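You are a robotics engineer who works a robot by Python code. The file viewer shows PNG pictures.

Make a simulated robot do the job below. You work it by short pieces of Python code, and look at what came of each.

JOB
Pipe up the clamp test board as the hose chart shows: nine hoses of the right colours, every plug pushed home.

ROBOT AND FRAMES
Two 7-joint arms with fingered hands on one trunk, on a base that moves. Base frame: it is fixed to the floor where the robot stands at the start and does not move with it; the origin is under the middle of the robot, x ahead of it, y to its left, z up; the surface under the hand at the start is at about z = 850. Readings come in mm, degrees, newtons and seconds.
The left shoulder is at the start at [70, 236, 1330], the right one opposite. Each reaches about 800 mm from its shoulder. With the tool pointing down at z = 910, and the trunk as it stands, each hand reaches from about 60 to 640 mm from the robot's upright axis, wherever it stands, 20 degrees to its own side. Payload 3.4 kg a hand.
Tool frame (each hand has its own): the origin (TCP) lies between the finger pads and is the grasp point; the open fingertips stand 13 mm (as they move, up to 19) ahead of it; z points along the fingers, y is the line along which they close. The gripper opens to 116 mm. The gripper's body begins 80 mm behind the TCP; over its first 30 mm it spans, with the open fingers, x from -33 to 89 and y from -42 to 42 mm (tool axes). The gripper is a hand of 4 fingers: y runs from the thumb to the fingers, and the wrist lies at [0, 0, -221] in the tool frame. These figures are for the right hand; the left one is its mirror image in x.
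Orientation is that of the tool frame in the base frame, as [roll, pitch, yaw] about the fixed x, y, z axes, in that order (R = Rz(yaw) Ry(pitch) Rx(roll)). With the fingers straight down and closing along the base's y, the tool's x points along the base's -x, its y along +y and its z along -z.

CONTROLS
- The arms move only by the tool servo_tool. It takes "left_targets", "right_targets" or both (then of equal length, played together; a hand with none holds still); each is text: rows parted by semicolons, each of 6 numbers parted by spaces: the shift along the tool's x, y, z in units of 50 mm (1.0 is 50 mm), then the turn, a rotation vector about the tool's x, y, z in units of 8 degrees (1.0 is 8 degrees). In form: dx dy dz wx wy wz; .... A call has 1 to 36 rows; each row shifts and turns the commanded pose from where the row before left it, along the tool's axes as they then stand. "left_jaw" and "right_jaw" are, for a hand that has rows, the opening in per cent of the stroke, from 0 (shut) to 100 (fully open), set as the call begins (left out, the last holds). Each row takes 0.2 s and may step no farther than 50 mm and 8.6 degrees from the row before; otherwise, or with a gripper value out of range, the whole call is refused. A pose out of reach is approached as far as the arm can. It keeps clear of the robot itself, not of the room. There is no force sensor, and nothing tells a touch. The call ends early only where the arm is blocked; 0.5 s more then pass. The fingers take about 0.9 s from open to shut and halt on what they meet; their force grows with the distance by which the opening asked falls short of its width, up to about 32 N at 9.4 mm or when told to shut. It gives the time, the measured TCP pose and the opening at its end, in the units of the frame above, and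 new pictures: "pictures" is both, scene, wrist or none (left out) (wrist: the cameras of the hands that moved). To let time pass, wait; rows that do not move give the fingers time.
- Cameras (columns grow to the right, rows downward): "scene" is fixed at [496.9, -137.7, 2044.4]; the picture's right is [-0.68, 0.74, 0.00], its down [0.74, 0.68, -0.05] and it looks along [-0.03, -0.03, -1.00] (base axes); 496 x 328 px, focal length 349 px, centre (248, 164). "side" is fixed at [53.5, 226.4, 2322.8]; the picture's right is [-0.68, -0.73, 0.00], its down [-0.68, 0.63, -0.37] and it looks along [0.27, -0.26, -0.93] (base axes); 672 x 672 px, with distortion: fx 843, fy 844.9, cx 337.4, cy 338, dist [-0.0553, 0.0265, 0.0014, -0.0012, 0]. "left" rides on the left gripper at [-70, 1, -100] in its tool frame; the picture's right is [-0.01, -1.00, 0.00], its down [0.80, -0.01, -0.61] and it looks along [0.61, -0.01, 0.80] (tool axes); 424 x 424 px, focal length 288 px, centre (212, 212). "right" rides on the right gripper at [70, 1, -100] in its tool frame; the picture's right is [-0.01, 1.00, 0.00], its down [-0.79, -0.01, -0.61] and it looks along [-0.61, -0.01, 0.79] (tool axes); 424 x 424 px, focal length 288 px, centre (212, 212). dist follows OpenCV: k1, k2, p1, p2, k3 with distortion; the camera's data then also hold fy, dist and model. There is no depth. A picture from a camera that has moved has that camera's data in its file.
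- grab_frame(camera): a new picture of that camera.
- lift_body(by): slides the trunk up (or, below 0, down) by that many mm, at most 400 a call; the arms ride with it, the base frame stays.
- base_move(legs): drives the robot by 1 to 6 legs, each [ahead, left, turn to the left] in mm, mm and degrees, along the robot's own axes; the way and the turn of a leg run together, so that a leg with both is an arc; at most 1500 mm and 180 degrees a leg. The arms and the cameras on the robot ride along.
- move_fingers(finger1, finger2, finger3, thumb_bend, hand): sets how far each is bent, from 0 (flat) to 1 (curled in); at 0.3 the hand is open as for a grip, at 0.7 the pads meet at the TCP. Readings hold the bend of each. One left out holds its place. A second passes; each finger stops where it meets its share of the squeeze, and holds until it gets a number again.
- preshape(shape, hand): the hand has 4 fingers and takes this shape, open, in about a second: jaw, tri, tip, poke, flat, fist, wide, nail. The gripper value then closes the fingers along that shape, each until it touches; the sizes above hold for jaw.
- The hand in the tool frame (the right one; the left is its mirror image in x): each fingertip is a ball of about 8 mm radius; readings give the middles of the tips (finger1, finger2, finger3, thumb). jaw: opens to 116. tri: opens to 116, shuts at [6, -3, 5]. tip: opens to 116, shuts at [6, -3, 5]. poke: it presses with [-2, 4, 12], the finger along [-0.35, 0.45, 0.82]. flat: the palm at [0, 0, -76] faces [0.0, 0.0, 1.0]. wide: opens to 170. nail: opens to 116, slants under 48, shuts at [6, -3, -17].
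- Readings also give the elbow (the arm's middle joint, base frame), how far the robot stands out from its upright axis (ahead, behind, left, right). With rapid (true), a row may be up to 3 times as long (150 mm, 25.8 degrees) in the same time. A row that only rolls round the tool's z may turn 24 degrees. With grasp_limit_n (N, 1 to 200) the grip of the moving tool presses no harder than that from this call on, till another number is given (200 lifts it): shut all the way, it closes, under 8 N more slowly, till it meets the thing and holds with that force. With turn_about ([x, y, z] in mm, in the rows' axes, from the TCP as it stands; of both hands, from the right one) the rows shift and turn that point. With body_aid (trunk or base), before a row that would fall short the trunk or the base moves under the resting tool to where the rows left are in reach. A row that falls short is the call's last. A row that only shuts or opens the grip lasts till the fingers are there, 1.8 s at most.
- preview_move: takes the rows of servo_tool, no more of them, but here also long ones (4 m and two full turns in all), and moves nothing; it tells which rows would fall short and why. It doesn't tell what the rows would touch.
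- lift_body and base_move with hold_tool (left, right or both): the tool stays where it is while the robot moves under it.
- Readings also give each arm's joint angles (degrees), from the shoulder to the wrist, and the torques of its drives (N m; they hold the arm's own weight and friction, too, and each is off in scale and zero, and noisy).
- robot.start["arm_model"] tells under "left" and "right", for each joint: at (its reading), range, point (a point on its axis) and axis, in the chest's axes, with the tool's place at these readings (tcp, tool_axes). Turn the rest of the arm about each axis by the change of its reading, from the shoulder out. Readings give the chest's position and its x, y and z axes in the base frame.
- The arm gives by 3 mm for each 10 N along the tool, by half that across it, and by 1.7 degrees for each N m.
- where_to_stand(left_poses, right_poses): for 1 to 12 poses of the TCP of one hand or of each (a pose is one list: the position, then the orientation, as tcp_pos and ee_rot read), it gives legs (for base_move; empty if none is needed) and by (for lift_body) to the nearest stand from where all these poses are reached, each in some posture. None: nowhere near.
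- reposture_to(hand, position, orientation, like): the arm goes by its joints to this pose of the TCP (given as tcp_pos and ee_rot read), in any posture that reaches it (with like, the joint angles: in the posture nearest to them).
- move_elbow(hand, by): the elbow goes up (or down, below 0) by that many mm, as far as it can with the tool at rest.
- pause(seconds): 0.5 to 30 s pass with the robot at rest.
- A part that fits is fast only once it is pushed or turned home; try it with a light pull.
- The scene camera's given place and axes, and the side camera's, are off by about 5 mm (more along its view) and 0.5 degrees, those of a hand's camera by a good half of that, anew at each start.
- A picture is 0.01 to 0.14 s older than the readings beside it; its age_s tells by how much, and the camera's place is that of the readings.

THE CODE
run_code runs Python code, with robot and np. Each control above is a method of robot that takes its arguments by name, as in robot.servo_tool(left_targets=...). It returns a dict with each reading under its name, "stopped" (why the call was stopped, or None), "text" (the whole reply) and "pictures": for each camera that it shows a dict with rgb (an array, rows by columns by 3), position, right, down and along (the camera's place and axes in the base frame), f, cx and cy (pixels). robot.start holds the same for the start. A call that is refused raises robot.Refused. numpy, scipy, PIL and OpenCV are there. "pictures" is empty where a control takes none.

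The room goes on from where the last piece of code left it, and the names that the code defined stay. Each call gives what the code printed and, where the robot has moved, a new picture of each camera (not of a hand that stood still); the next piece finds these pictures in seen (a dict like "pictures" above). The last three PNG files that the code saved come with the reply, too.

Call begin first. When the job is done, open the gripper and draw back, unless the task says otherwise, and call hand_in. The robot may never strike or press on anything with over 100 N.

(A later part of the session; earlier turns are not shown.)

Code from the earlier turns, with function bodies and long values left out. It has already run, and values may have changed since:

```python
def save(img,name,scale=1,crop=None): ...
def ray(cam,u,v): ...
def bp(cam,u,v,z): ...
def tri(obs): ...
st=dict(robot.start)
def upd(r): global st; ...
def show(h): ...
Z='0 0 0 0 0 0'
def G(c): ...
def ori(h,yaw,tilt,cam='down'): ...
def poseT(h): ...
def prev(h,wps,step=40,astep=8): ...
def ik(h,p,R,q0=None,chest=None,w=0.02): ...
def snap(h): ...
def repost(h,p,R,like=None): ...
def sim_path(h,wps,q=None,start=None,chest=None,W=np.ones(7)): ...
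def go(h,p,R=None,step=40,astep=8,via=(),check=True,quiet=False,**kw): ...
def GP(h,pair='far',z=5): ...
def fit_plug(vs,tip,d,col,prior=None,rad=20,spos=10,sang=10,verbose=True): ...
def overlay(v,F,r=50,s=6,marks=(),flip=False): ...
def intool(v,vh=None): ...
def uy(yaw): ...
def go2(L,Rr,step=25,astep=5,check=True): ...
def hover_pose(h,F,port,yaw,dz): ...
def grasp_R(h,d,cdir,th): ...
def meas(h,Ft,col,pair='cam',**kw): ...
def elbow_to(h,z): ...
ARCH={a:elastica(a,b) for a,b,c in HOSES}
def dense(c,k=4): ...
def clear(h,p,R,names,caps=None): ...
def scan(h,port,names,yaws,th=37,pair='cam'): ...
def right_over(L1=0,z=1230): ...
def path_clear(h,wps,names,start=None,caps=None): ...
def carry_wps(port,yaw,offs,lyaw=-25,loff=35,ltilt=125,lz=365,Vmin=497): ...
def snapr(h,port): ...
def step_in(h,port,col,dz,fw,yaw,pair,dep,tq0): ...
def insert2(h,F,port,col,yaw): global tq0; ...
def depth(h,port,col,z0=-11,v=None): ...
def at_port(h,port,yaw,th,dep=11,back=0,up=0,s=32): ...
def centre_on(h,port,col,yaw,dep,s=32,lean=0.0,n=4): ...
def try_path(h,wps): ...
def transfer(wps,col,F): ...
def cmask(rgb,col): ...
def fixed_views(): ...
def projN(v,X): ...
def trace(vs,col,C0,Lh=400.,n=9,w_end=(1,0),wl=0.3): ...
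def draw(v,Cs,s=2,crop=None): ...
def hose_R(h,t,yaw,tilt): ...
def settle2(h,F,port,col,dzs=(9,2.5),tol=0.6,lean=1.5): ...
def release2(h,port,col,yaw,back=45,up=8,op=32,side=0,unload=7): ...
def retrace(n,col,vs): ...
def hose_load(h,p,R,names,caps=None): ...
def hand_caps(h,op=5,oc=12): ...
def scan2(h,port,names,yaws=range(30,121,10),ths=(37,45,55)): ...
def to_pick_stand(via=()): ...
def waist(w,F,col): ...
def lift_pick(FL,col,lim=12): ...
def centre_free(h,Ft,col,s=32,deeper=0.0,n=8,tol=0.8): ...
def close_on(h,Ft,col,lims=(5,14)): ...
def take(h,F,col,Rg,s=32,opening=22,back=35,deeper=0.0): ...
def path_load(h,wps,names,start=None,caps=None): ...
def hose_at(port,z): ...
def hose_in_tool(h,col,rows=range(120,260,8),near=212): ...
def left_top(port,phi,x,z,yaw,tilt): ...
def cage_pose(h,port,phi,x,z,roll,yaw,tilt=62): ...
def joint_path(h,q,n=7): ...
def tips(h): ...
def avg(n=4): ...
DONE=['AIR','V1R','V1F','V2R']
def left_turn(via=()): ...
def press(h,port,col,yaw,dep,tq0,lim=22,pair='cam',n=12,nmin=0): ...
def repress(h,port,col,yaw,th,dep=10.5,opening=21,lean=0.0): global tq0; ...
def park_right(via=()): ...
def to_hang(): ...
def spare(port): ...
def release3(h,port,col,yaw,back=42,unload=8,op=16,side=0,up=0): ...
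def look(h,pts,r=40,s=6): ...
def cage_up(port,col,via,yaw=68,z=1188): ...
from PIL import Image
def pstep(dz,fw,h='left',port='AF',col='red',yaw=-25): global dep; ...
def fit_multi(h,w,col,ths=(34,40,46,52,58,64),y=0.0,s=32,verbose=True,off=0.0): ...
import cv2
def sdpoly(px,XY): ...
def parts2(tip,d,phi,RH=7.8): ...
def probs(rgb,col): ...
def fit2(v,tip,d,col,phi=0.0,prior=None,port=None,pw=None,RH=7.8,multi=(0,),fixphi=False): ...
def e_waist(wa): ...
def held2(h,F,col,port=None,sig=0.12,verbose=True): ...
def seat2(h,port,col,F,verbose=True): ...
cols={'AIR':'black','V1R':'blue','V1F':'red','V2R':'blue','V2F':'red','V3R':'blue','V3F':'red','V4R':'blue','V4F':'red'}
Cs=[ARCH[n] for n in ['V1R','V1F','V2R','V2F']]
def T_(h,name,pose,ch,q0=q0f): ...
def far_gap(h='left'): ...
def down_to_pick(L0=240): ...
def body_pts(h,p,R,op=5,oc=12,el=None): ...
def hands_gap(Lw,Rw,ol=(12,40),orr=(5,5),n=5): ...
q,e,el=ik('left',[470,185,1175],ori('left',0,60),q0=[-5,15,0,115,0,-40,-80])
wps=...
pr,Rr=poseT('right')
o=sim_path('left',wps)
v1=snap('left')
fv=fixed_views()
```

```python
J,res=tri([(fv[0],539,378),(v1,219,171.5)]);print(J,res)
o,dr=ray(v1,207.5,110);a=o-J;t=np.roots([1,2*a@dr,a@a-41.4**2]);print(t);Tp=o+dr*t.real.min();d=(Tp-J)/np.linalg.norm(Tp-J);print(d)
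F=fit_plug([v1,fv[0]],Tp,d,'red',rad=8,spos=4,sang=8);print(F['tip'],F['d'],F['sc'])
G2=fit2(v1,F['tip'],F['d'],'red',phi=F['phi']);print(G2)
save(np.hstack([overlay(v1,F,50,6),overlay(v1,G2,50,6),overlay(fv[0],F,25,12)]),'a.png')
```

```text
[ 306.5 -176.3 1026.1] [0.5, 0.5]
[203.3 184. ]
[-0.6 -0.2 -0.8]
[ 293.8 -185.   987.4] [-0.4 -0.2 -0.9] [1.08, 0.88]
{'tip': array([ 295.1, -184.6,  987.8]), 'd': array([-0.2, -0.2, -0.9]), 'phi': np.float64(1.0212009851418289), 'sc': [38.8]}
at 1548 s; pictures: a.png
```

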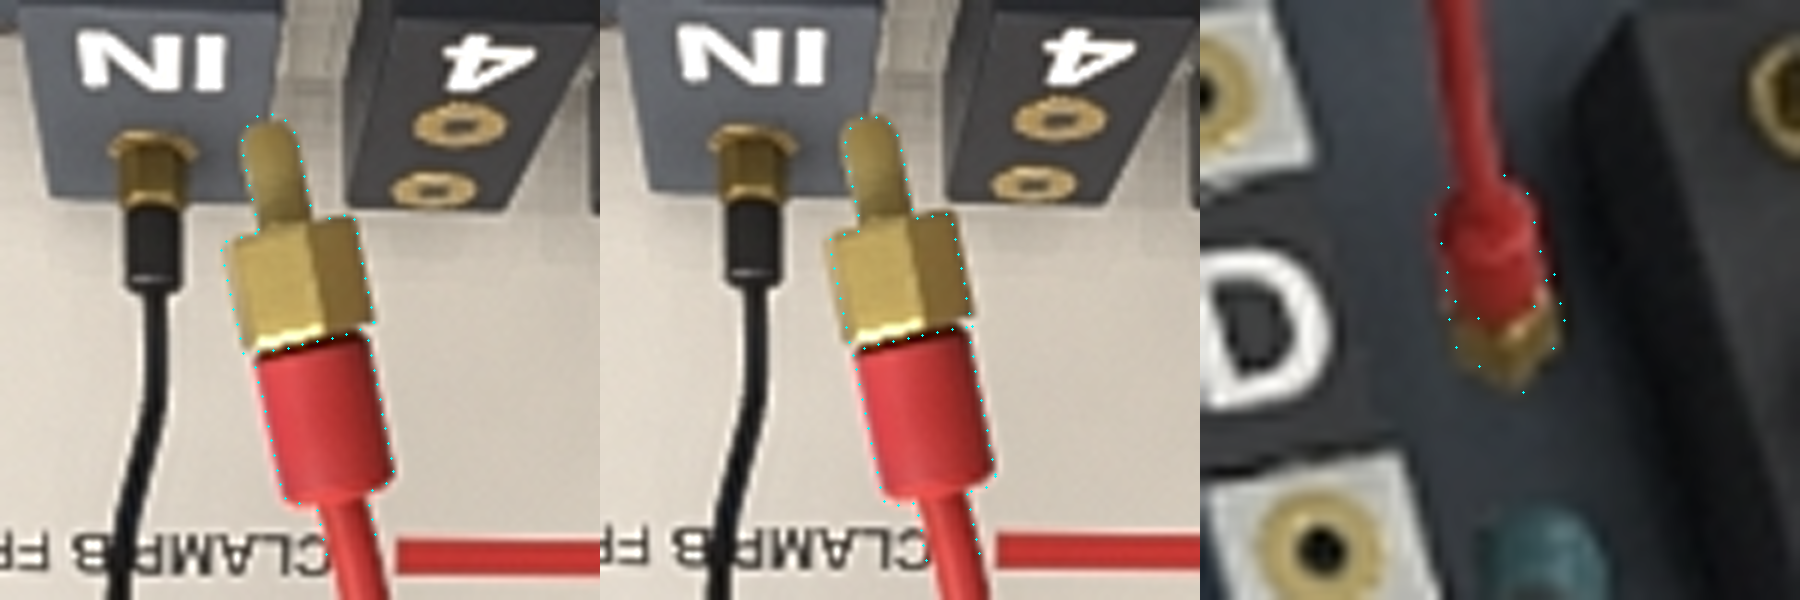

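```python
F['d']=(F['d']+G2['d']);F['d']/=np.linalg.norm(F['d']);F['tip']=(F['tip']+G2['tip'])/2
Rg=grasp_R('left',F['d'],-uy(15),43);pg=F['tip']-32*F['d']-Rg@GP('left','cam',4.5);pr,Rr=poseT('right')
print(hands_gap([(pg,Rg)],[(pr,Rr)],ol=(20,20)),path_load('left',[(pg,Rg)],DONE,caps=hand_caps('left',20,20)))
FL,ims=take('left',F,'red',Rg,opening=24,deeper=0.8)
v,F2=held2('left',FL,'red');save(np.hstack(ims+[overlay(intool(v),F2,55,4,flip=True)]),'a.png');show('left')
```

```text
[53] ['F 0.0  cap0 z0 | gap 44 chart 239']
  along -0.4 toward cam -2.3 y -0.9  swing 0.7 [1.06]
  along -0.2 toward cam 0.3 y -0.7  swing 0.4 [1.06]
  grip 5 [0.66, 0.71, 0.71, 0.67] [[-18.4, 13.3, 5.4], [18.6, 6.5, 4.5], [19.0, -5.8, 4.3], [-18.7, -11.7, 4.3]]
  in hand: s 31.6  beyond pads -1.8  y 1.0  th 41.1  side lean 0.7  width 5.6 sc [1.01]
     hex 22
     waist 11.9
  grip 14 [0.67, 0.72, 0.71, 0.67] [[-18.4, 13.3, 5.4], [18.9, 5.4, 4.0], [19.6, -5.6, 2.6], [-19.3, -11.1, 5.1]]
  in hand: s 30.6  beyond pads -2.4  y 0.8  th 40.9  side lean 0.2  width 5.6 sc [1.01]
     hex 22
     waist 11.4
waist 11.2 ring None  in hand: s 30.9  beyond pads -0.8  y 0.5  th 43.7  side lean -0.5  width 5.6 sc [98.6]
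left T [ 318.  -173.  1028.3] x [0.87, 0.3, 0.38] z [0.41, -0.03, -0.91] w 5.6 q [15.8, -5.7, -52.1, 95.0, -9.1, -92.9, -20.9] elb [  53.6   76.6 1160.8]
at 1564 s; pictures: scene, left, side, a.png
```

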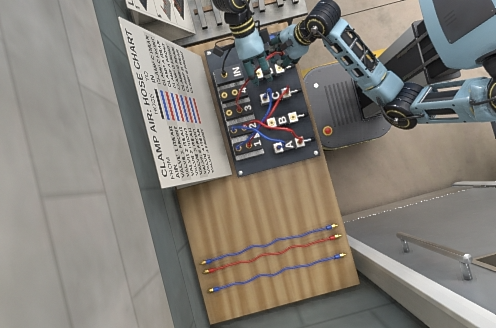

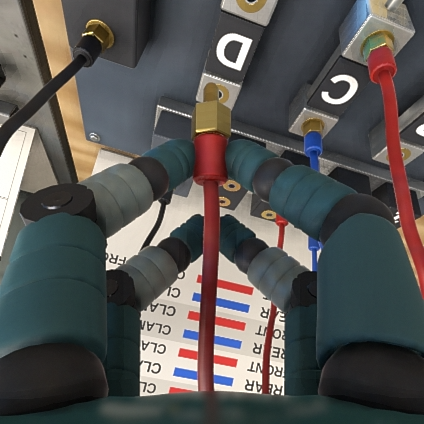

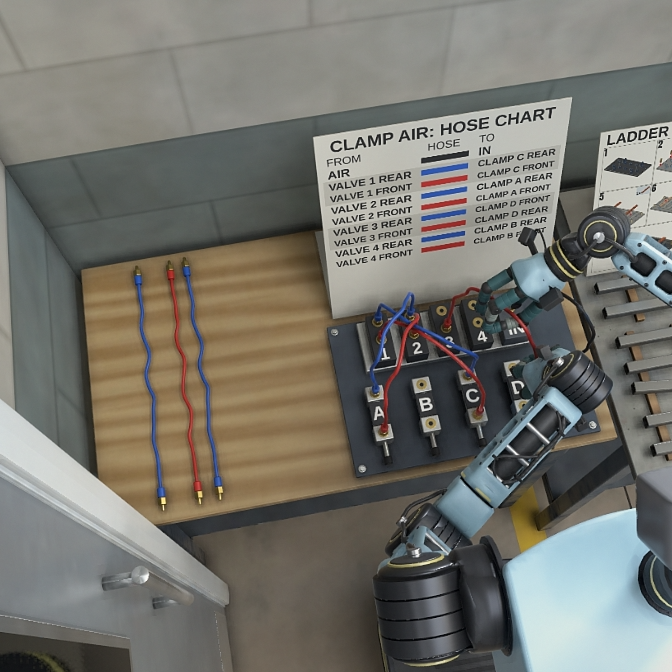

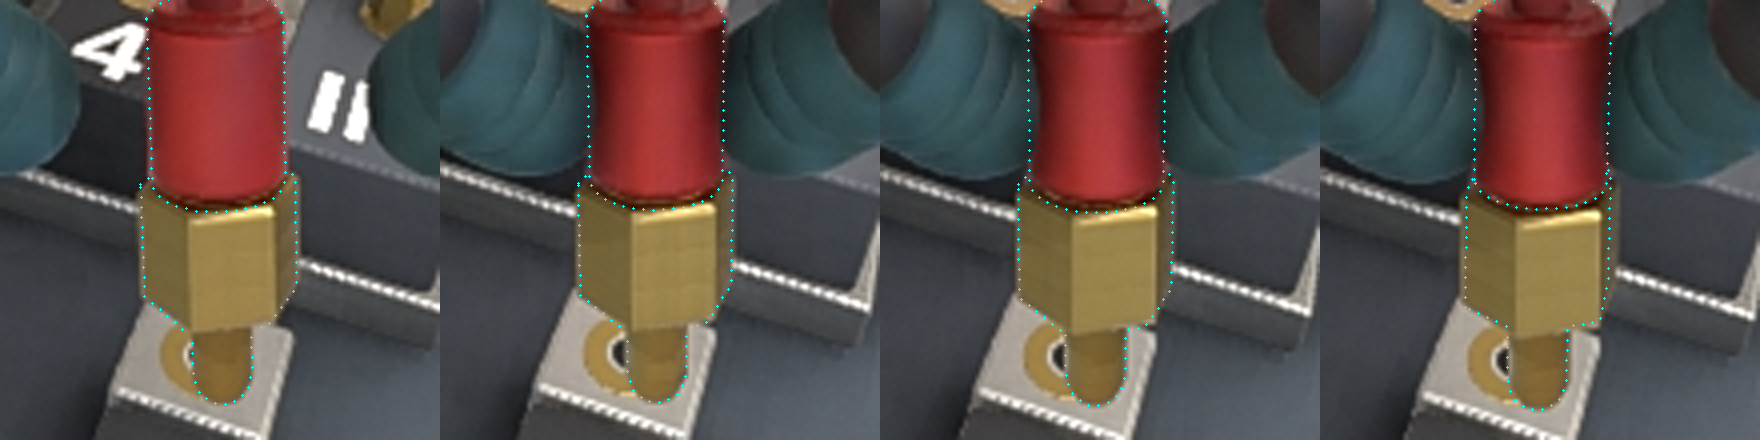

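```python
FL['d']=(FL['d']+F2['d'])/np.linalg.norm(FL['d']+F2['d']);FL['tip']=(FL['tip']+F2['tip'])/2
Lw=[hover_pose('left',FL,'DR',18,32)];Rw=[cage_pose('right','V3F',220,58,168,75,110,47)];print(Lw[0][0],Rw[0][0])
print(hands_gap(Lw,Rw,ol=(5,12)),path_load('right',Rw,DONE,caps=hand_caps('right',5,5)),path_load('left',Lw,DONE))
go2(Lw,Rw,step=9,astep=3);show('right');show('left')
w,FL=meas('left',FL,'red',sang=4);v,F2=held2('left',FL,'red','DR');save(np.hstack([overlay(intool(w),FL,55,5,flip=True),overlay(intool(v),F2,55,5,flip=True)]),'a.png')
```

```text
[ 384.  -171.7  974. ] [ 414.4  -94.8 1096.4]
[55] ['F 0.0  cap0 z0 | gap 45 chart 117'] ['F 0.0  cap0 z0 | gap 32 chart 165']
right T [ 415.2  -94.2 1095.8] x [0.97, 0.16, -0.18] z [-0.24, 0.69, -0.68] w 0.1 q [58.3, 13.4, -60.9, 52.8, -79.5, 78.3, -69.6] elb [ 196.8 -389.4 1285. ]
left T [ 385.  -173.3  973.9] x [0.71, 0.23, 0.67] z [0.64, 0.2, -0.74] w 5.6 q [30.9, -9.5, -70.1, 64.2, -16.5, -81.8, -0.6] elb [ 107.7   52.4 1193.9]
  in hand: s 30.3  beyond pads -2.7  y 1.0  th 42.5  side lean 0.7  width 5.6 sc [0.96]
     hex 21
waist 11.1 ring [-0.7 -0.1]  in hand: s 30.7  beyond pads -0.5  y 0.8  th 46.0  side lean 0.2  width 5.6 sc [28.1]
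     tip-port [ 0.5 -2.5 32. ] lean [-3.6 -1.8]
at 1569 s; pictures: scene, right, left, side, a.png
```

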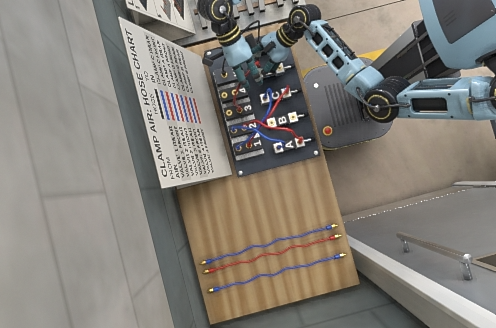

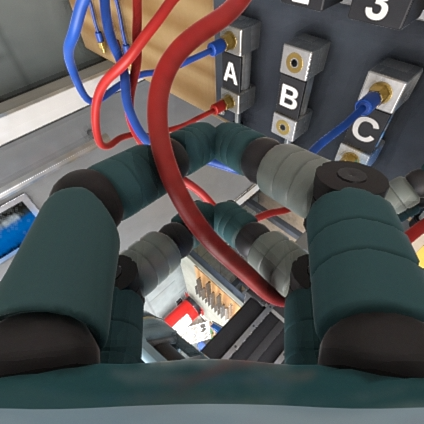

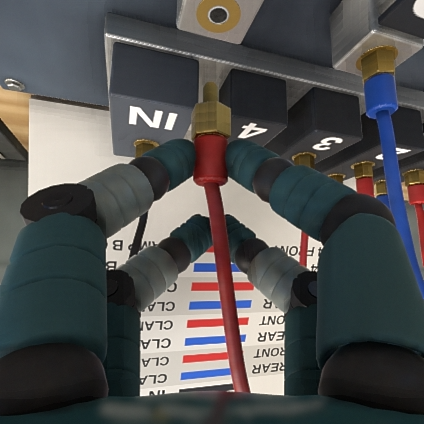

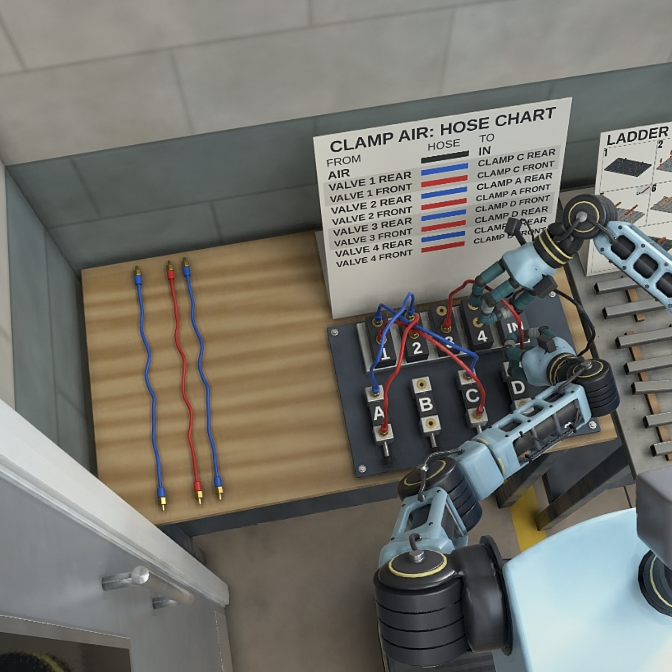

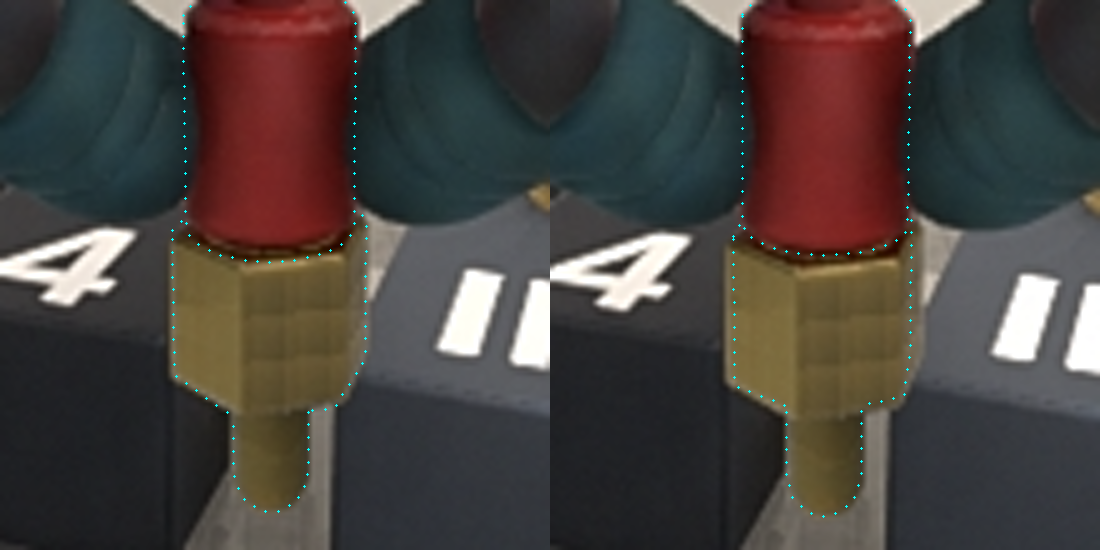

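```python
pr,Rr=poseT('right');go2([hover_pose('left',FL,'DR',18,14)],[(pr+[0,-8,-14],Rr)],step=7,astep=3)
dep,ims=insert2('left',FL,'DR','red',18);save(np.hstack(ims),'a.png')
```

```text
ring [-0.9 -0.4] [1.01]  tip-port [-0.9 -0.3 10.1] lean [-0.3 -0.2] tool [-41.7   1.1  24.8] th 43.1 w 5.6
  ring [-1.3  0.1] [1.04]  tip-port [0.3 0.2 2.4] lean [-0.9 -0.3] tool [-41.4   1.   25.8] th 43.7 w 5.6
  in hand: s 30.4  beyond pads -2.1  y 1.0  th 43.7  side lean 1.0  width 5.6 sc [1.04]
  depth 0.5 F [ 0.4  0.1 -1.4] gap 22.6   in hand: s 30.1  beyond pads -3.3  y 1.2  th 43.0  side lean 1.4  width 5.6 sc []
  depth 1.3 F [0.3 0.9 1.5] gap 22.6   in hand: s 29.5  beyond pads -3.4  y 0.9  th 41.9  side lean 1.2  width 5.2 sc []
  depth 3.3 F [-0.   0.4  3.7] gap 21.8   in hand: s 30.2  beyond pads -3.4  y 0.9  th 42.7  side lean 1.4  width 5.1 sc []
  depth 5.6 F [-1.  -0.3  4. ] gap 21.8   in hand: s 31.3  beyond pads -2.9  y 0.6  th 42.3  side lean 0.7  width 5.1 sc []
  depth 6.8 F [-0.   0.2  9.3] gap 21.8   in hand: s 30.7  beyond pads -3.3  y 0.8  th 42.6  side lean 1.1  width 5.3 sc []
  depth 7.6 F [-1.2  0.4 10.3] gap 21.8   in hand: s 31.3  beyond pads -2.1  y 0.4  th 42.9  side lean 0.4  width 5.3 sc []
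  depth 10.1 F [-0.7  0.6  9.1] gap 21.8   in hand: s 30.8  beyond pads -0.9  y 0.5  th 43.1  side lean 0.4  width 5.3 sc []
  depth 11.3 F [-2.7  0.5 13.6] gap 21.8   in hand: s 30.3  beyond pads -1.5  y 0.4  th 43.5  side lean 0.6  width 5.4 sc []
  depth 11.0 F [-4.4  1.7 16.6] gap 21.9   in hand: s 30.1  beyond pads -0.6  y 0.4  th 43.0  side lean 0.5  width 6.4 sc []
  depth 11.5 F [-4.2  1.3 20.1] gap 21.9   in hand: s 28.6  beyond pads -1.6  y 0.5  th 43.5  side lean 0.6  width 6.5 sc []
  depth 11.6 F [-5.1  1.6 22. ] gap 21.9   in hand: s 26.8  beyond pads -1.5  y 0.2  th 43.5  side lean 0.3  width 6.6 sc []
at 1583 s; pictures: scene, right, left, side, a.png
```

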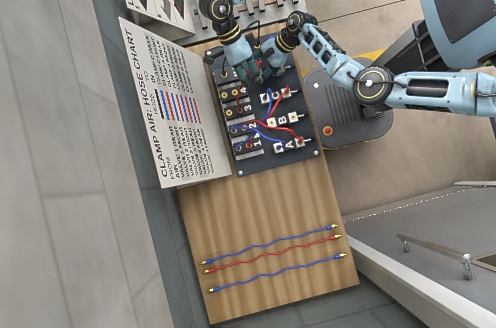

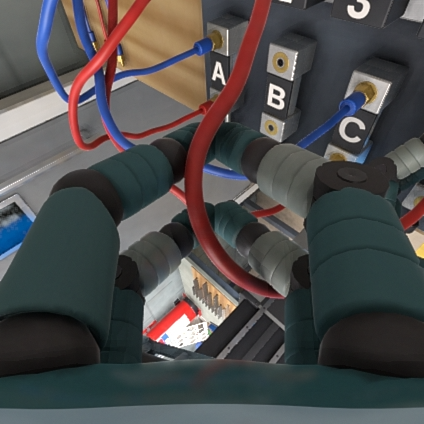

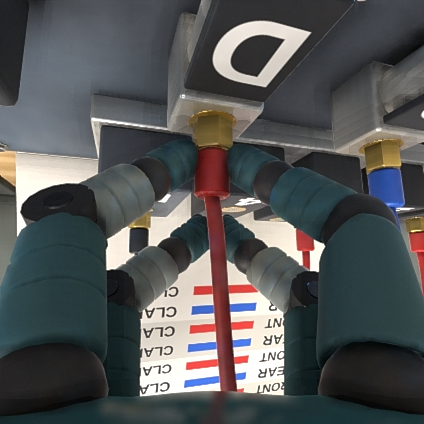

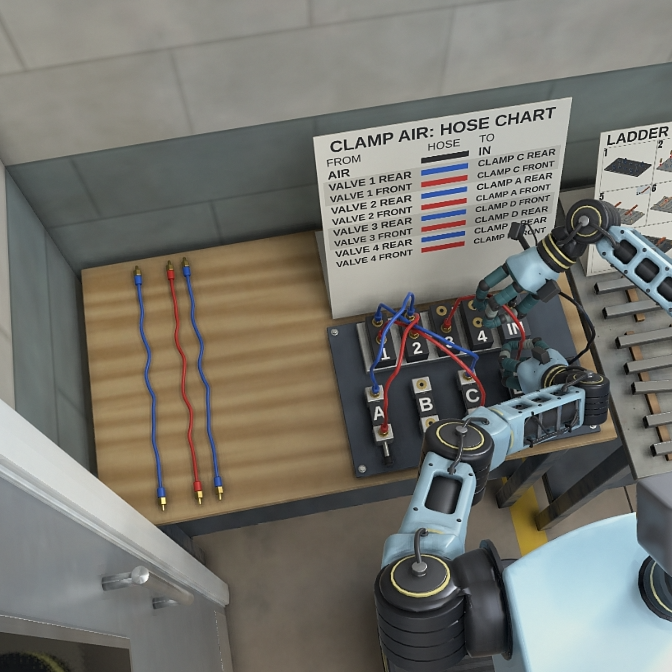

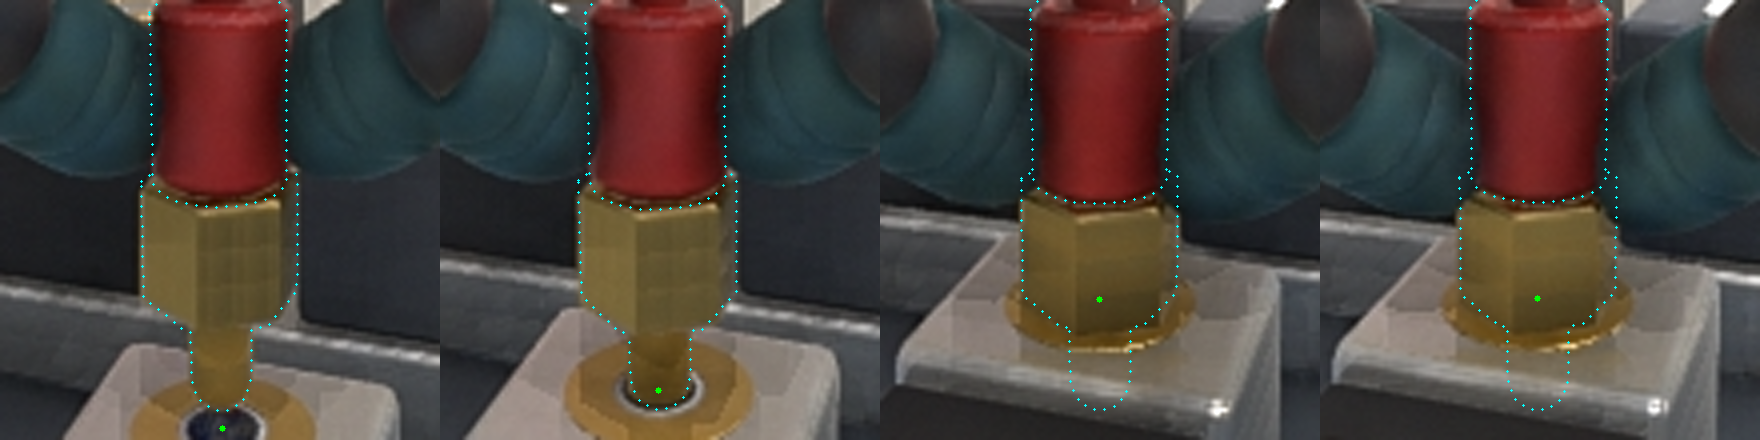

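```python
release3('left','DR','red',18,back=42,unload=8,op=20)
ims=look('left',[('DR','red'),('CR','blue'),('IN','black')],r=35,s=8);save(np.hstack(ims),'a.png')
p,R=poseT('left');go('left',p-70*uy(10)+[0,0,45],None,step=20)
pr,Rr=poseT('right')
print(path_load('right',[(pr,Rr),(pr-40*Rr[:,2],Rr),(pr-80*Rr[:,2],Rr)],['AIR','V1R','V1F'],caps=hand_caps('right',38,38)))
upd(robot.servo_tool(right_targets=Z,right_jaw=50,grasp_limit_n=200));upd(robot.pause(seconds=1))
```

```text
open [[-19.0, 19.0, 4.5], [18.8, 18.4, 4.5], [18.9, -19.4, 4.7], [-19.2, -20.2, 4.8]]
DR 11.4
  (no ring)
CR 11.4
  (no ring)
IN 10.6
['F 0.0  cap0 z0 | gap 27 chart 113', 'F 0.0  cap0 z0 | gap 11 chart 113', 'F 0.0  cap0 z0 | gap 10 chart 114']
at 1591 s; pictures: scene, right, left, side, a.png
```

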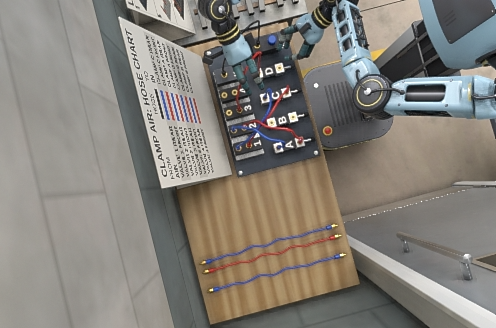

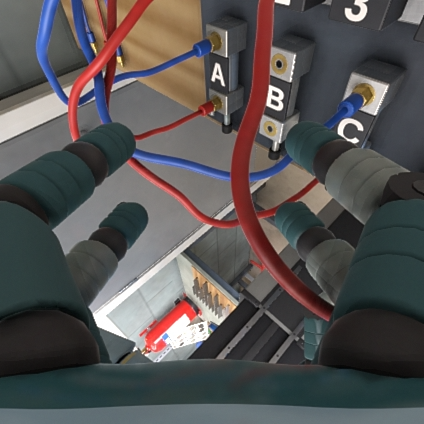

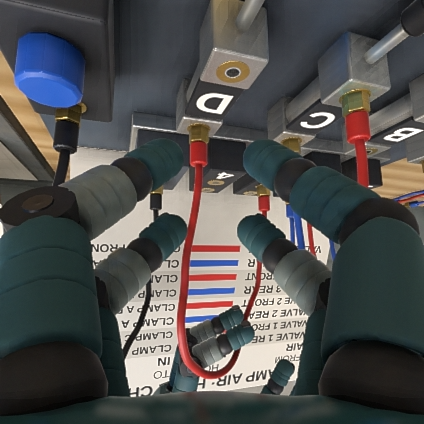

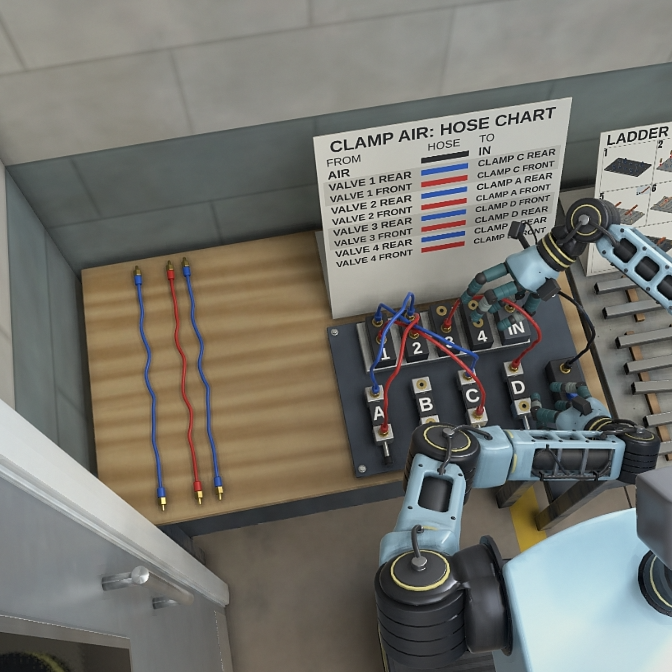

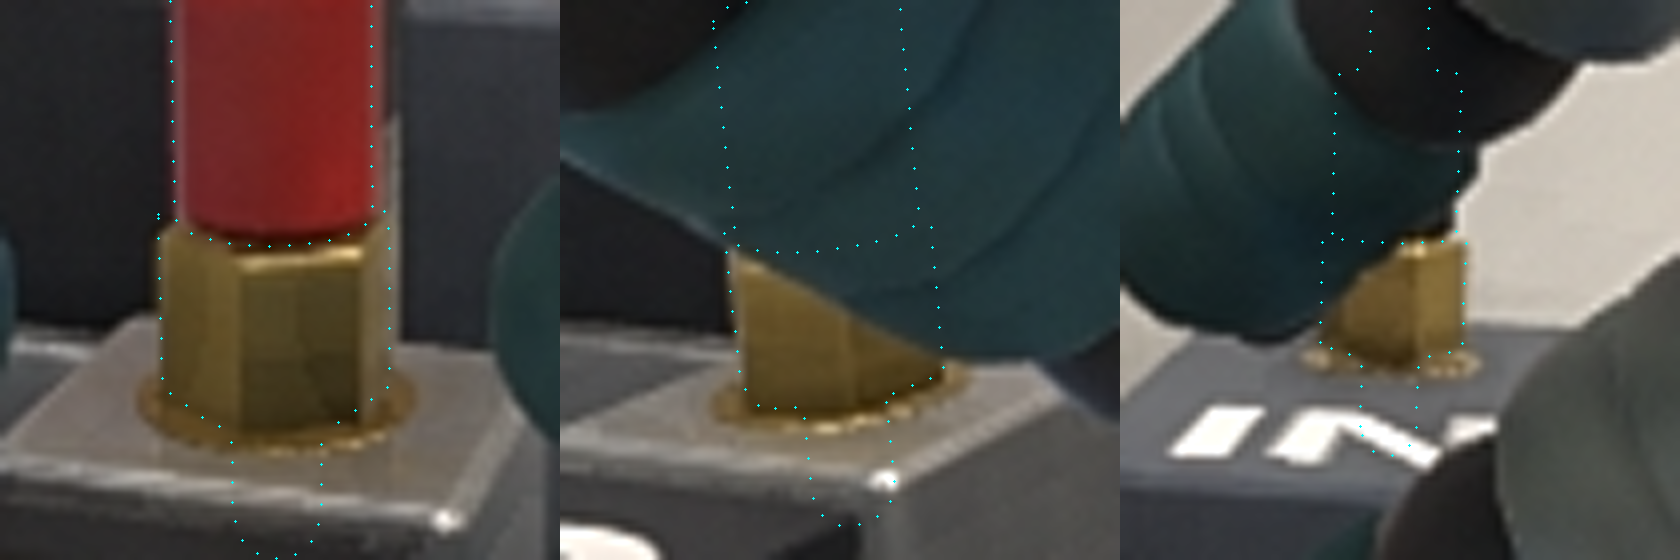

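```python
DONE.append('V3F');pr,Rr=poseT('right')
wps=[(pr+14*Rr[:,1]+4*Rr[:,0],Rr),(pr+16*Rr[:,1]+6*Rr[:,0]-35*Rr[:,2],Rr)]
print(path_load('right',wps+[(pr+16*Rr[:,1]-90*Rr[:,2],Rr)],['AIR','V1R','V1F'],caps=hand_caps('right',38,38)))
go('right',*wps[-1],via=wps[:-1],step=8);va=snap('right');Image.fromarray(va['rgb']).resize((848,848),Image.BICUBIC).save('a.png')
```

```text
['F 0.0  cap0 z0 | gap 14 chart 106', 'F 0.0 AIR cap2 z1077 | gap -2 chart 104', 'F 0.1 AIR cap2 z1081 | gap -6 chart 105']
at 1593 s; pictures: scene, right, side, a.png
```

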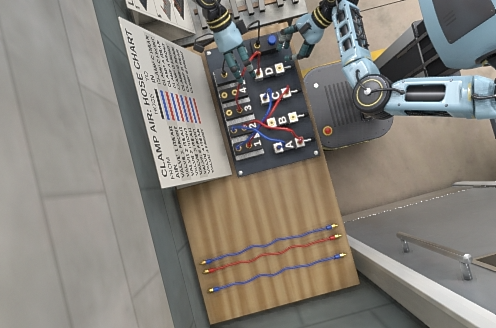

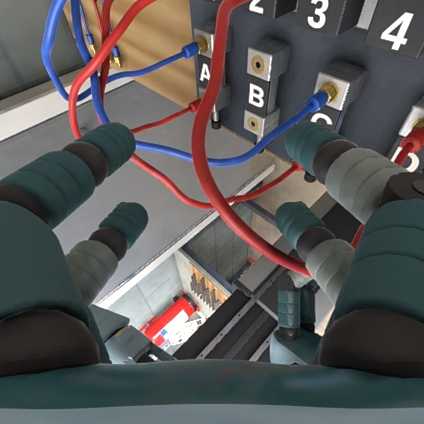

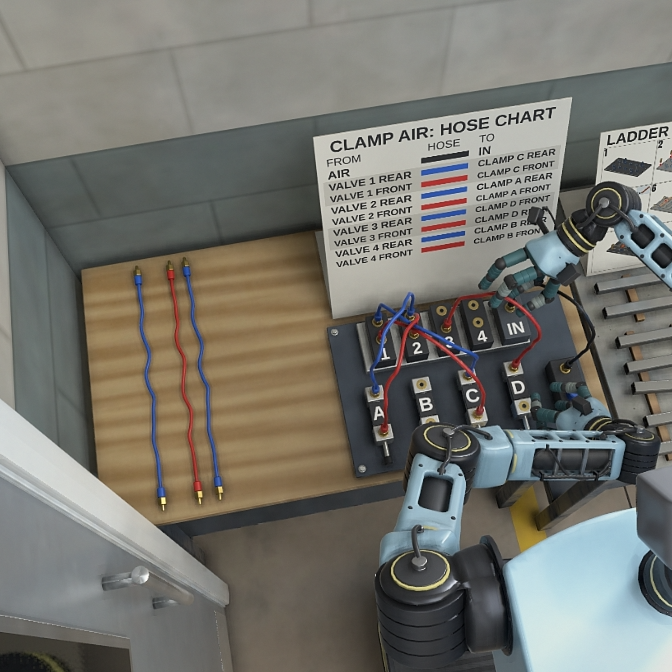

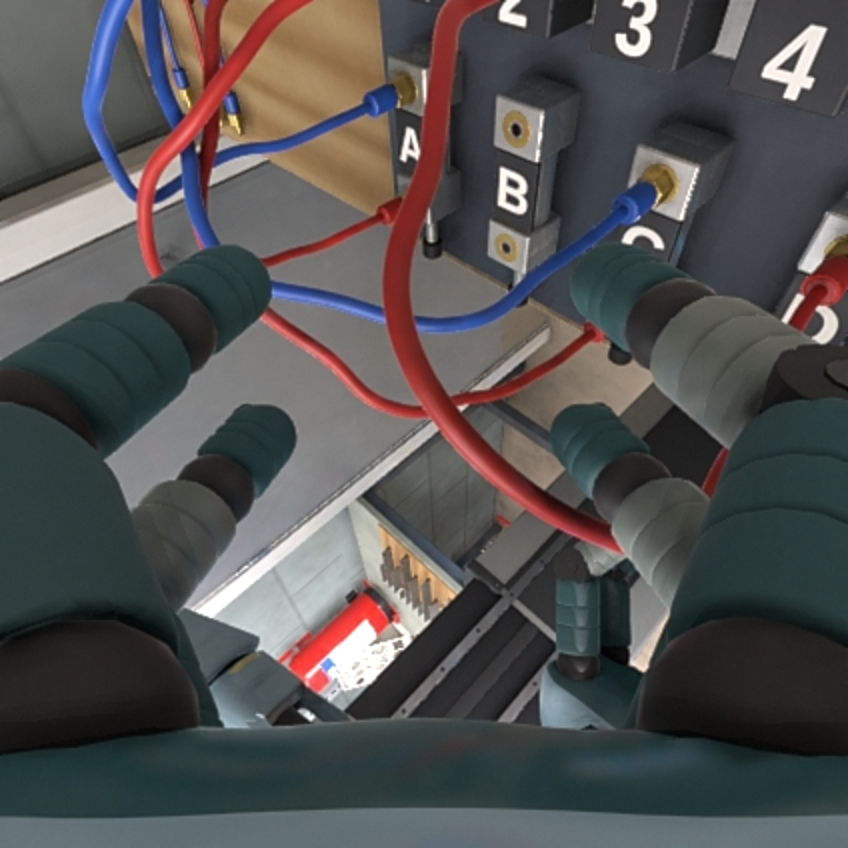

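```python
pr,Rr=poseT('right')
p1=pr-32*Rr[:,2]+6*Rr[:,0];wps=[(p1,Rr),(p1+[10,-12,50],Rr),([440,-230,1215],ori('right',85,38))]
print(path_load('right',wps,['AIR','V1R','V1F'],caps=hand_caps('right',38,38)))
go('right',*wps[0],step=8);vb=snap('right');go('right',*wps[2],via=[wps[1]],step=15);vc=snap('right')
go('left',[215,-190,1050],ori('left',5,52),step=20,left_jaw=45);vd=snap('left');fv=fixed_views();vs=[va,vb,vc,vd]+list(fv)
for n in ['V3F','AIR','V1R','V1F']:
    C=retrace(n,cols[n],vs);print(n,C[C[:,2].argmax()])
Cs=[ARCH[n] for n in ['V3F','AIR','V1R','V1F']]
save(np.hstack([draw(vc,Cs,2),draw(vd,Cs,2)]),'a.png');save(draw(fv[0],Cs,4,crop=(350,250,620,470)),'b.png')
```

```text
['F 0.1 AIR cap2 z1077 | gap -4 chart 98', 'F 0.0  cap0 z0 | gap 7 chart 99', 'F 0.0  cap0 z0 | gap 42 chart 114']
V3F [ 424.9 -140.5 1094.4]
Traceback (most recent call last):
  File "code259", line 7, in <module>
    C=retrace(n,cols[n],vs);print(n,C[C[:,2].argmax()])
  File "code135", line 6, in retrace
    C=trace(vs,col,ARCH[n],w_end=(1,1));ARCH[n]=C;return C
  File "code122", line 13, in trace
    m=cmask(v['rgb'],col);d=distance_transform_edt(~m)-distance_transform_edt(m)+2;D.append(gaussian_filter(np.maximum(d,0),0.7))
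                                                   ^^
TypeError: bad operand type for unary ~: 'NoneType'
at 1600 s; pictures: scene, right, left, side
```

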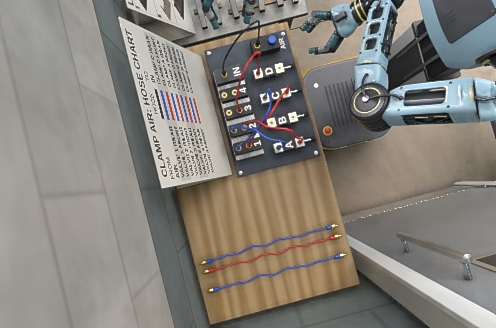

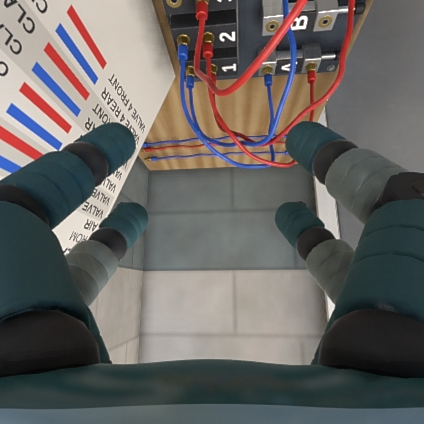

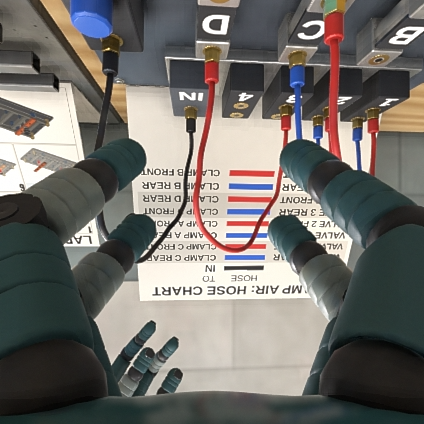

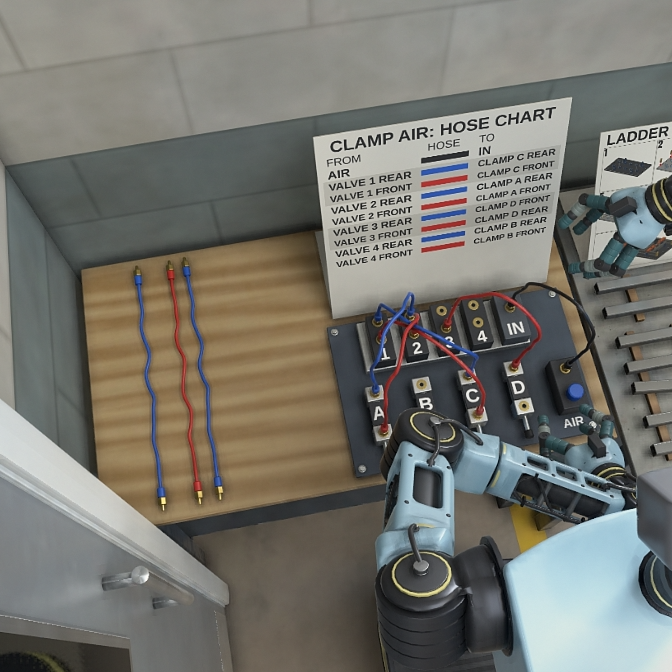

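```python
show('left');_cm=cmask
def cmask(rgb,col):
    if col!='black': return _cm(rgb,col)
    f=rgb.astype(float);g=f.mean(2);bg=cv2.morphologyEx(g.astype(np.uint8),cv2.MORPH_CLOSE,np.ones((13,13),np.uint8)).astype(float)
    return (g<0.62*bg)&(g<70)&(f.max(2)-f.min(2)<18)
oldA=np.array(ARCH['AIR']).copy()
for n in ['V1R','V1F']:
    C=retrace(n,cols[n],vs);print(n,C[C[:,2].argmax()])
C=retrace('AIR','black',[vd]+list(fv));print(C[C[:,2].argmax()])
Cs=[ARCH[n] for n in ['V3F','AIR','V1R','V1F']]
save(np.hstack([draw(vc,Cs,2),draw(vd,Cs,2)]),'a.png');save(draw(fv[0],Cs,4,crop=(350,250,620,470)),'b.png')
```

```text
left T [ 216.1 -189.5 1049.5] x [0.62, 0.05, 0.79] z [0.78, 0.07, -0.62] w 51.7 q [51.2, -6.0, -112.6, 102.2, 3.7, -112.0, 27.2] elb [ 167.3   70.1 1237.3]
V1R [ 393.6  -11.4 1076.3]
V1F [ 376.7  -16.9 1069.9]
[ 384.5 -249.7 1099.7]
at 1600 s; pictures: a.png, b.png
```

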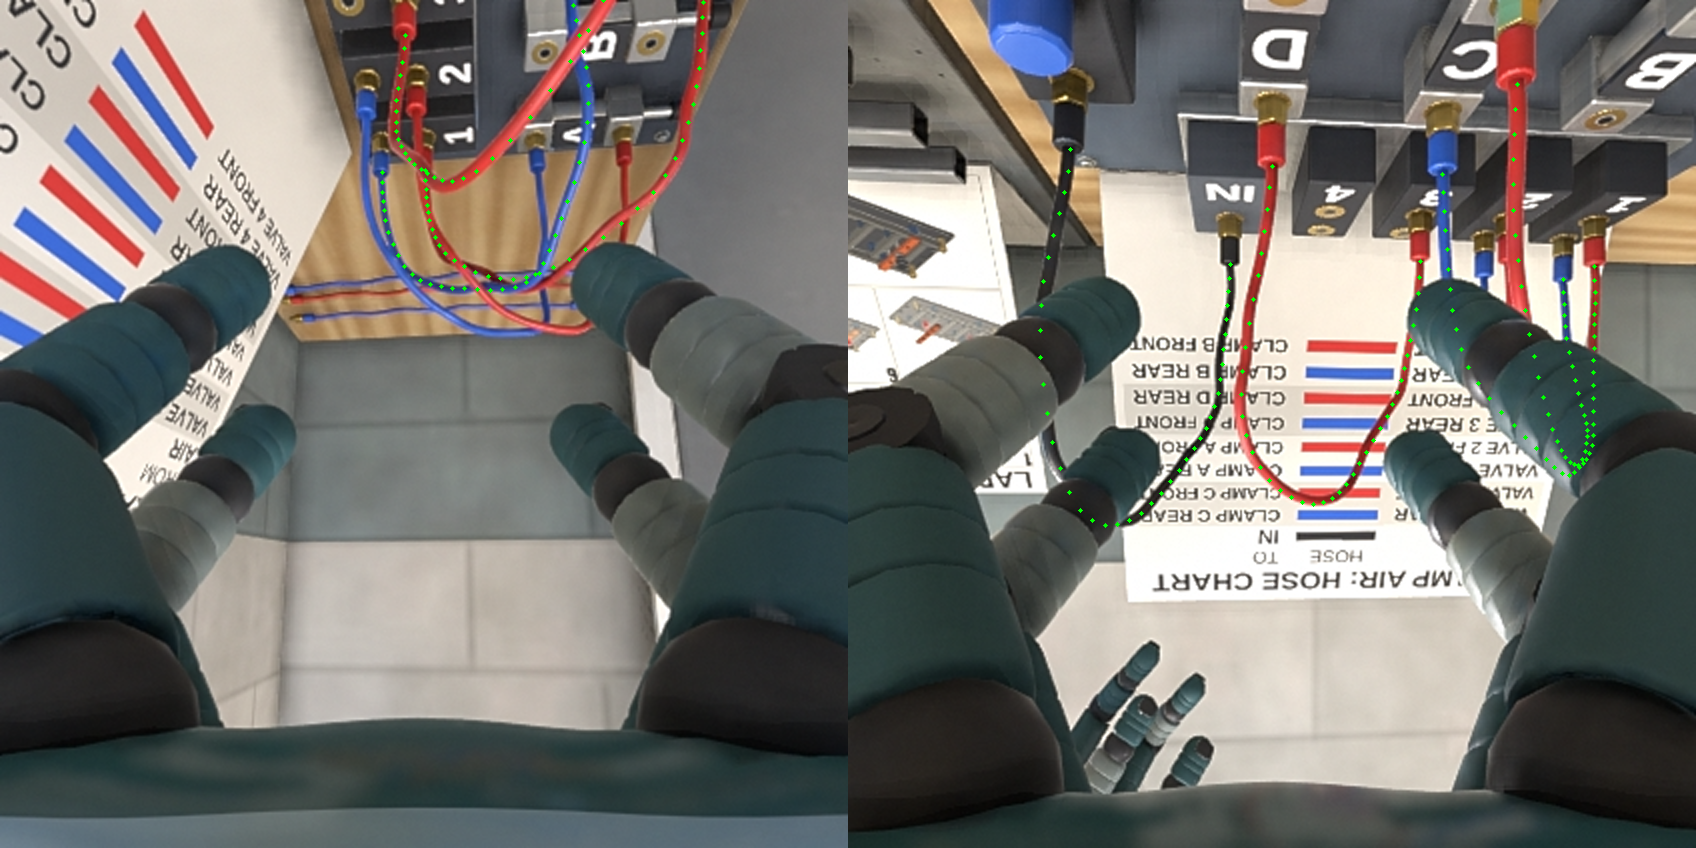

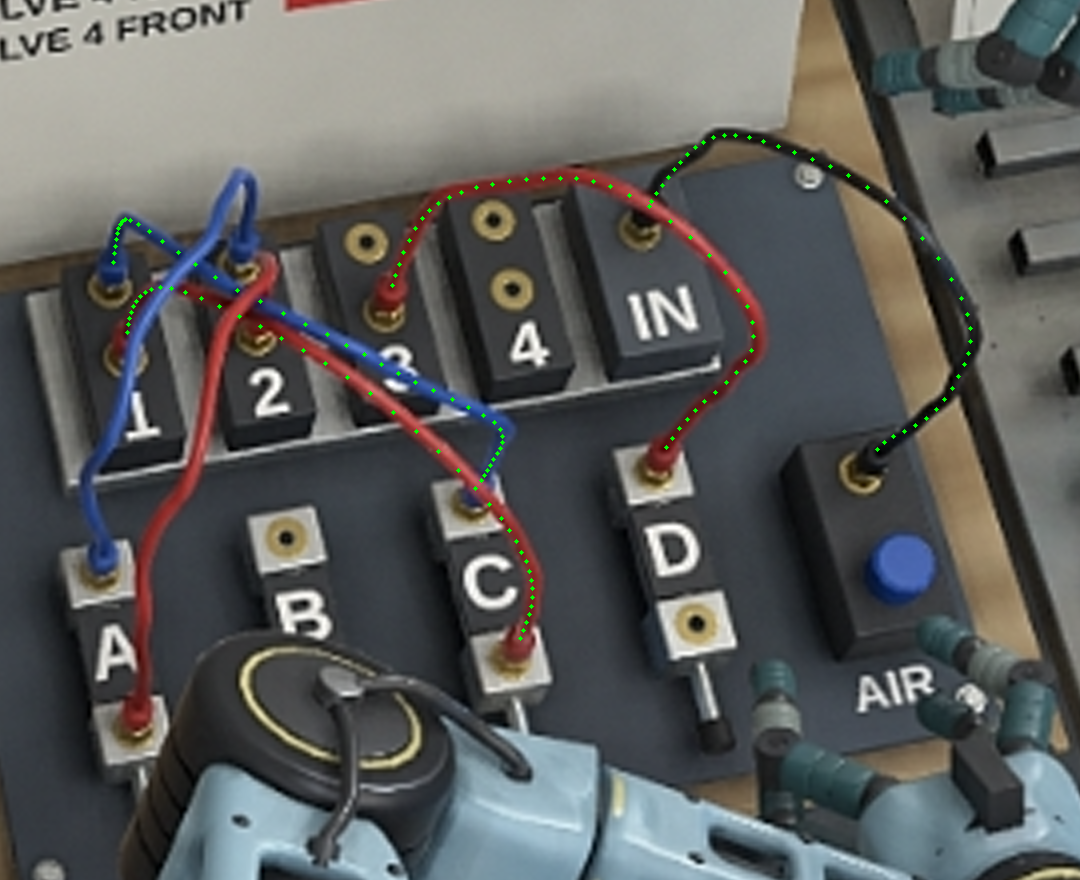

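```python
scan2('right','V3R',DONE,yaws=range(95,121,5),ths=(50,55,60))
scan2('right','V4R',DONE+['V3R'],yaws=range(20,141,10),ths=(30,37,45,55))
scan2('right','V4F',DONE+['V3R','V4R'],yaws=range(20,81,10),ths=(37,45,55))
scan2('right','V4F',DONE+['V3R'],yaws=range(20,141,10),ths=(30,37,45))
scan2('right','V4R',DONE+['V3R','V4F'],yaws=range(100,141,10),ths=(45,55))
nm=[n for n in DONE if n!='AIR']
scan2('right','IN',nm+['V3R'],yaws=range(60,141,10),ths=(37,45,55));scan2('right','IN',nm+['V3R','V4R','V4F'],yaws=range(60,141,10),ths=(37,45,55))
```

```text
V3R right ['V2R', 'V2F', 'V3F']
  th 50 95:1.3/9.0(-10) 100:1.2/1.9(-8) 105:1.1/2.0(-6) 110:1.0/2.2(-4) 115:0.9/2.4(-3) 120:0.7/2.6(-2)C
  th 55 95:9.0/9.0(-7) 100:0.9/1.9(-5) 105:0.7/1.9(-3) 110:0.6/1.8(-1) 115:0.4/1.8(0)C 120:0.3/1.9(0)C
  th 60 95:9.0/9.0(-5) 100:0.6/1.6(-2) 105:0.4/1.5(0) 110:0.2/1.3(0) 115:0.0/1.2(2)C 120:0.0/1.0(3)C
V4R right ['V2R', 'V2F', 'V3F', 'V3R']
  th 30 20:0.3/0.3(-27) 30:0.2/0.2(-15) 40:0.1/0.1(-3) 50:0.1/0.1(-1) 60:0.1/0.1(-5) 70:0.2/0.2(-11) 80:0.1/0.1(-3) 90:0.1/0.1(-2) 100:0.0/0.0(0) 110:0.0/0.0(4) 120:0.0/0.0(6) 130:0.0/0.0(9) 140:0.0/0.0(11)C
  th 37 20:0.4/0.4(-37) 30:0.3/0.3(-21) 40:0.2/0.2(-7) 50:0.3/0.3(-16) 60:0.4/0.4(-23) 70:0.4/0.4(-22) 80:0.3/0.3(-16) 90:0.3/0.3(-14) 100:0.3/0.3(-7) 110:0.2/0.2(-2) 120:0.0/0.0(3) 130:0.0/0.0(7)C 140:0.0/0.0(10)C
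  th 45 20:0.4/0.4(-34) 30:0.3/0.6(-27) 40:0.9/1.0(-17) 50:0.7/0.7(-37) 60:0.8/0.8(-36) 70:0.6/0.6(-36) 80:0.6/0.6(-23) 90:0.8/0.8(-22) 100:0.7/0.7(-12) 110:0.9/1.0(-6) 120:0.4/0.7(0)C 130:0.0/0.0(5)C 140:0.0/0.0(9)C
  th 55 20:7.4/7.4(-27) 30:5.3/9.0(-30) 40:9.0/9.0(-18) 50:3.4/3.2(-18) 60:1.3/1.3(-22) 70:0.9/0.9(-18) 80:1.0/1.0(-19) 90:1.3/1.3(-22) 100:2.8/2.6(-11) 110:8.0/8.4(-9) 120:7.1/9.0(-2)C 130:0.0/1.0(3)C 140:0.0/0.0(8)C
V4F right ['V2R', 'V2F', 'V3F', 'V3R', 'V4R']
  th 37 20:9.0/9.0(-23) 30:9.0/9.0(-37) 40:5.1/9.0(-28) 50:2.7/8.7(-13) 60:1.8/4.4(-23) 70:1.5/2.4(-30) 80:1.2/8.6(-32)
  th 45 20:9.0/9.0(-19) 30:2.4/9.0(-34) 40:1.2/9.0(-29) 50:0.9/4.4(-26) 60:0.9/3.2(-35) 70:1.0/2.3(-26) 80:1.1/1.8(-27)
  th 55 20:0.3/1.7(-22) 30:0.6/3.8(-34) 40:0.5/2.7(-27) 50:0.4/1.1(-36) 60:4.9/9.0(-15) 70:8.8/9.0(-10) 80:3.3/3.0(-22)
V4F right ['V2R', 'V2F', 'V3F', 'V3R']
  th 30 20:0.4/0.4(-31) 30:0.5/0.5(-38) 40:0.3/0.3(-27) 50:0.2/0.2(-15) 60:0.1/0.1(-4) 70:0.2/0.2(-10) 80:0.2/0.2(-13) 90:0.2/0.2(-13) 100:0.2/0.2(-11) 110:0.1/0.1(-6) 120:0.2/0.2(-6) 130:0.1/0.1(-2) 140:0.0/0.0(2)
  th 37 20:0.3/0.3(-23) 30:0.6/0.6(-37) 40:0.4/0.4(-28) 50:0.2/0.2(-13) 60:0.3/0.3(-23) 70:0.4/0.4(-30) 80:0.4/0.4(-32) 90:0.5/0.5(-30) 100:0.4/0.4(-24) 110:0.4/0.4(-18) 120:0.4/0.4(-16) 130:0.3/0.3(-8) 140:0.3/0.3(-3)
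  th 45 20:0.2/0.2(-19) 30:0.6/0.6(-34) 40:0.4/0.4(-29) 50:0.3/0.3(-26) 60:0.5/0.7(-35) 70:1.0/1.1(-26) 80:0.7/0.7(-27) 90:0.8/0.8(-33) 100:0.5/0.5(-29) 110:0.6/0.6(-20) 120:0.8/0.8(-22) 130:0.8/0.8(-11) 140:1.0/1.1(-6)
V4R right ['V2R', 'V2F', 'V3F', 'V3R', 'V4F']
  th 45 100:0.8/4.0(-12) 110:0.9/1.9(-6) 120:0.5/2.8(0)C 130:0.4/3.8(0)C 140:0.7/9.0(0)C
  th 55 100:2.8/2.6(-11) 110:8.0/8.4(-9) 120:7.1/9.0(-2)C 130:0.0/1.0(3)C 140:0.0/1.9(5)C
IN right ['V2F', 'V3F', 'V3R']
  th 37 60:0.0/0.0(51) 70:0.0/0.0(55) 80:0.0/0.0(60) 90:0.0/0.0(62) 100:0.0/0.0(62) 110:0.0/0.0(63) 120:0.0/0.0(66) 130:0.0/0.0(70) 140:0.0/0.0(71)C
  th 45 60:0.0/0.0(51) 70:0.0/0.0(56) 80:0.0/0.0(62) 90:0.0/0.0(63) 100:0.0/0.0(65) 110:0.0/0.0(68) 120:0.0/0.0(72) 130:0.0/0.0(75)C 140:0.0/0.0(74)C
  th 55 60:0.0/0.0(51) 70:0.0/0.0(56) 80:0.0/0.0(62) 90:0.0/0.0(65) 100:0.0/0.0(69) 110:0.0/0.0(74) 120:0.0/0.0(79) 130:0.0/0.0(79)C 140:0.0/0.0(78)C
IN right ['V2F', 'V3F', 'V3R', 'V4R', 'V4F']
  th 37 60:0.0/0.0(24) 70:0.0/0.0(23) 80:0.0/0.0(24) 90:0.0/0.0(23) 100:0.0/0.0(24) 110:0.0/0.0(24) 120:0.0/0.0(24) 130:0.0/0.0(25) 140:0.0/0.0(22)C
  th 45 60:0.0/0.0(28) 70:0.0/0.0(28) 80:0.0/0.0(28) 90:0.0/0.0(28) 100:0.0/0.0(28) 110:0.0/0.0(29) 120:0.0/0.0(28) 130:0.0/0.0(29)C 140:0.0/0.0(27)C
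  th 55 60:0.0/0.0(33) 70:0.0/0.0(33) 80:0.0/0.0(34) 90:0.0/0.0(33) 100:0.0/0.0(34) 110:0.0/0.0(34) 120:0.0/0.0(34) 130:0.0/0.0(34)C 140:0.0/0.0(34)C
at 1600 s; pictures: none, as the robot has not moved
```

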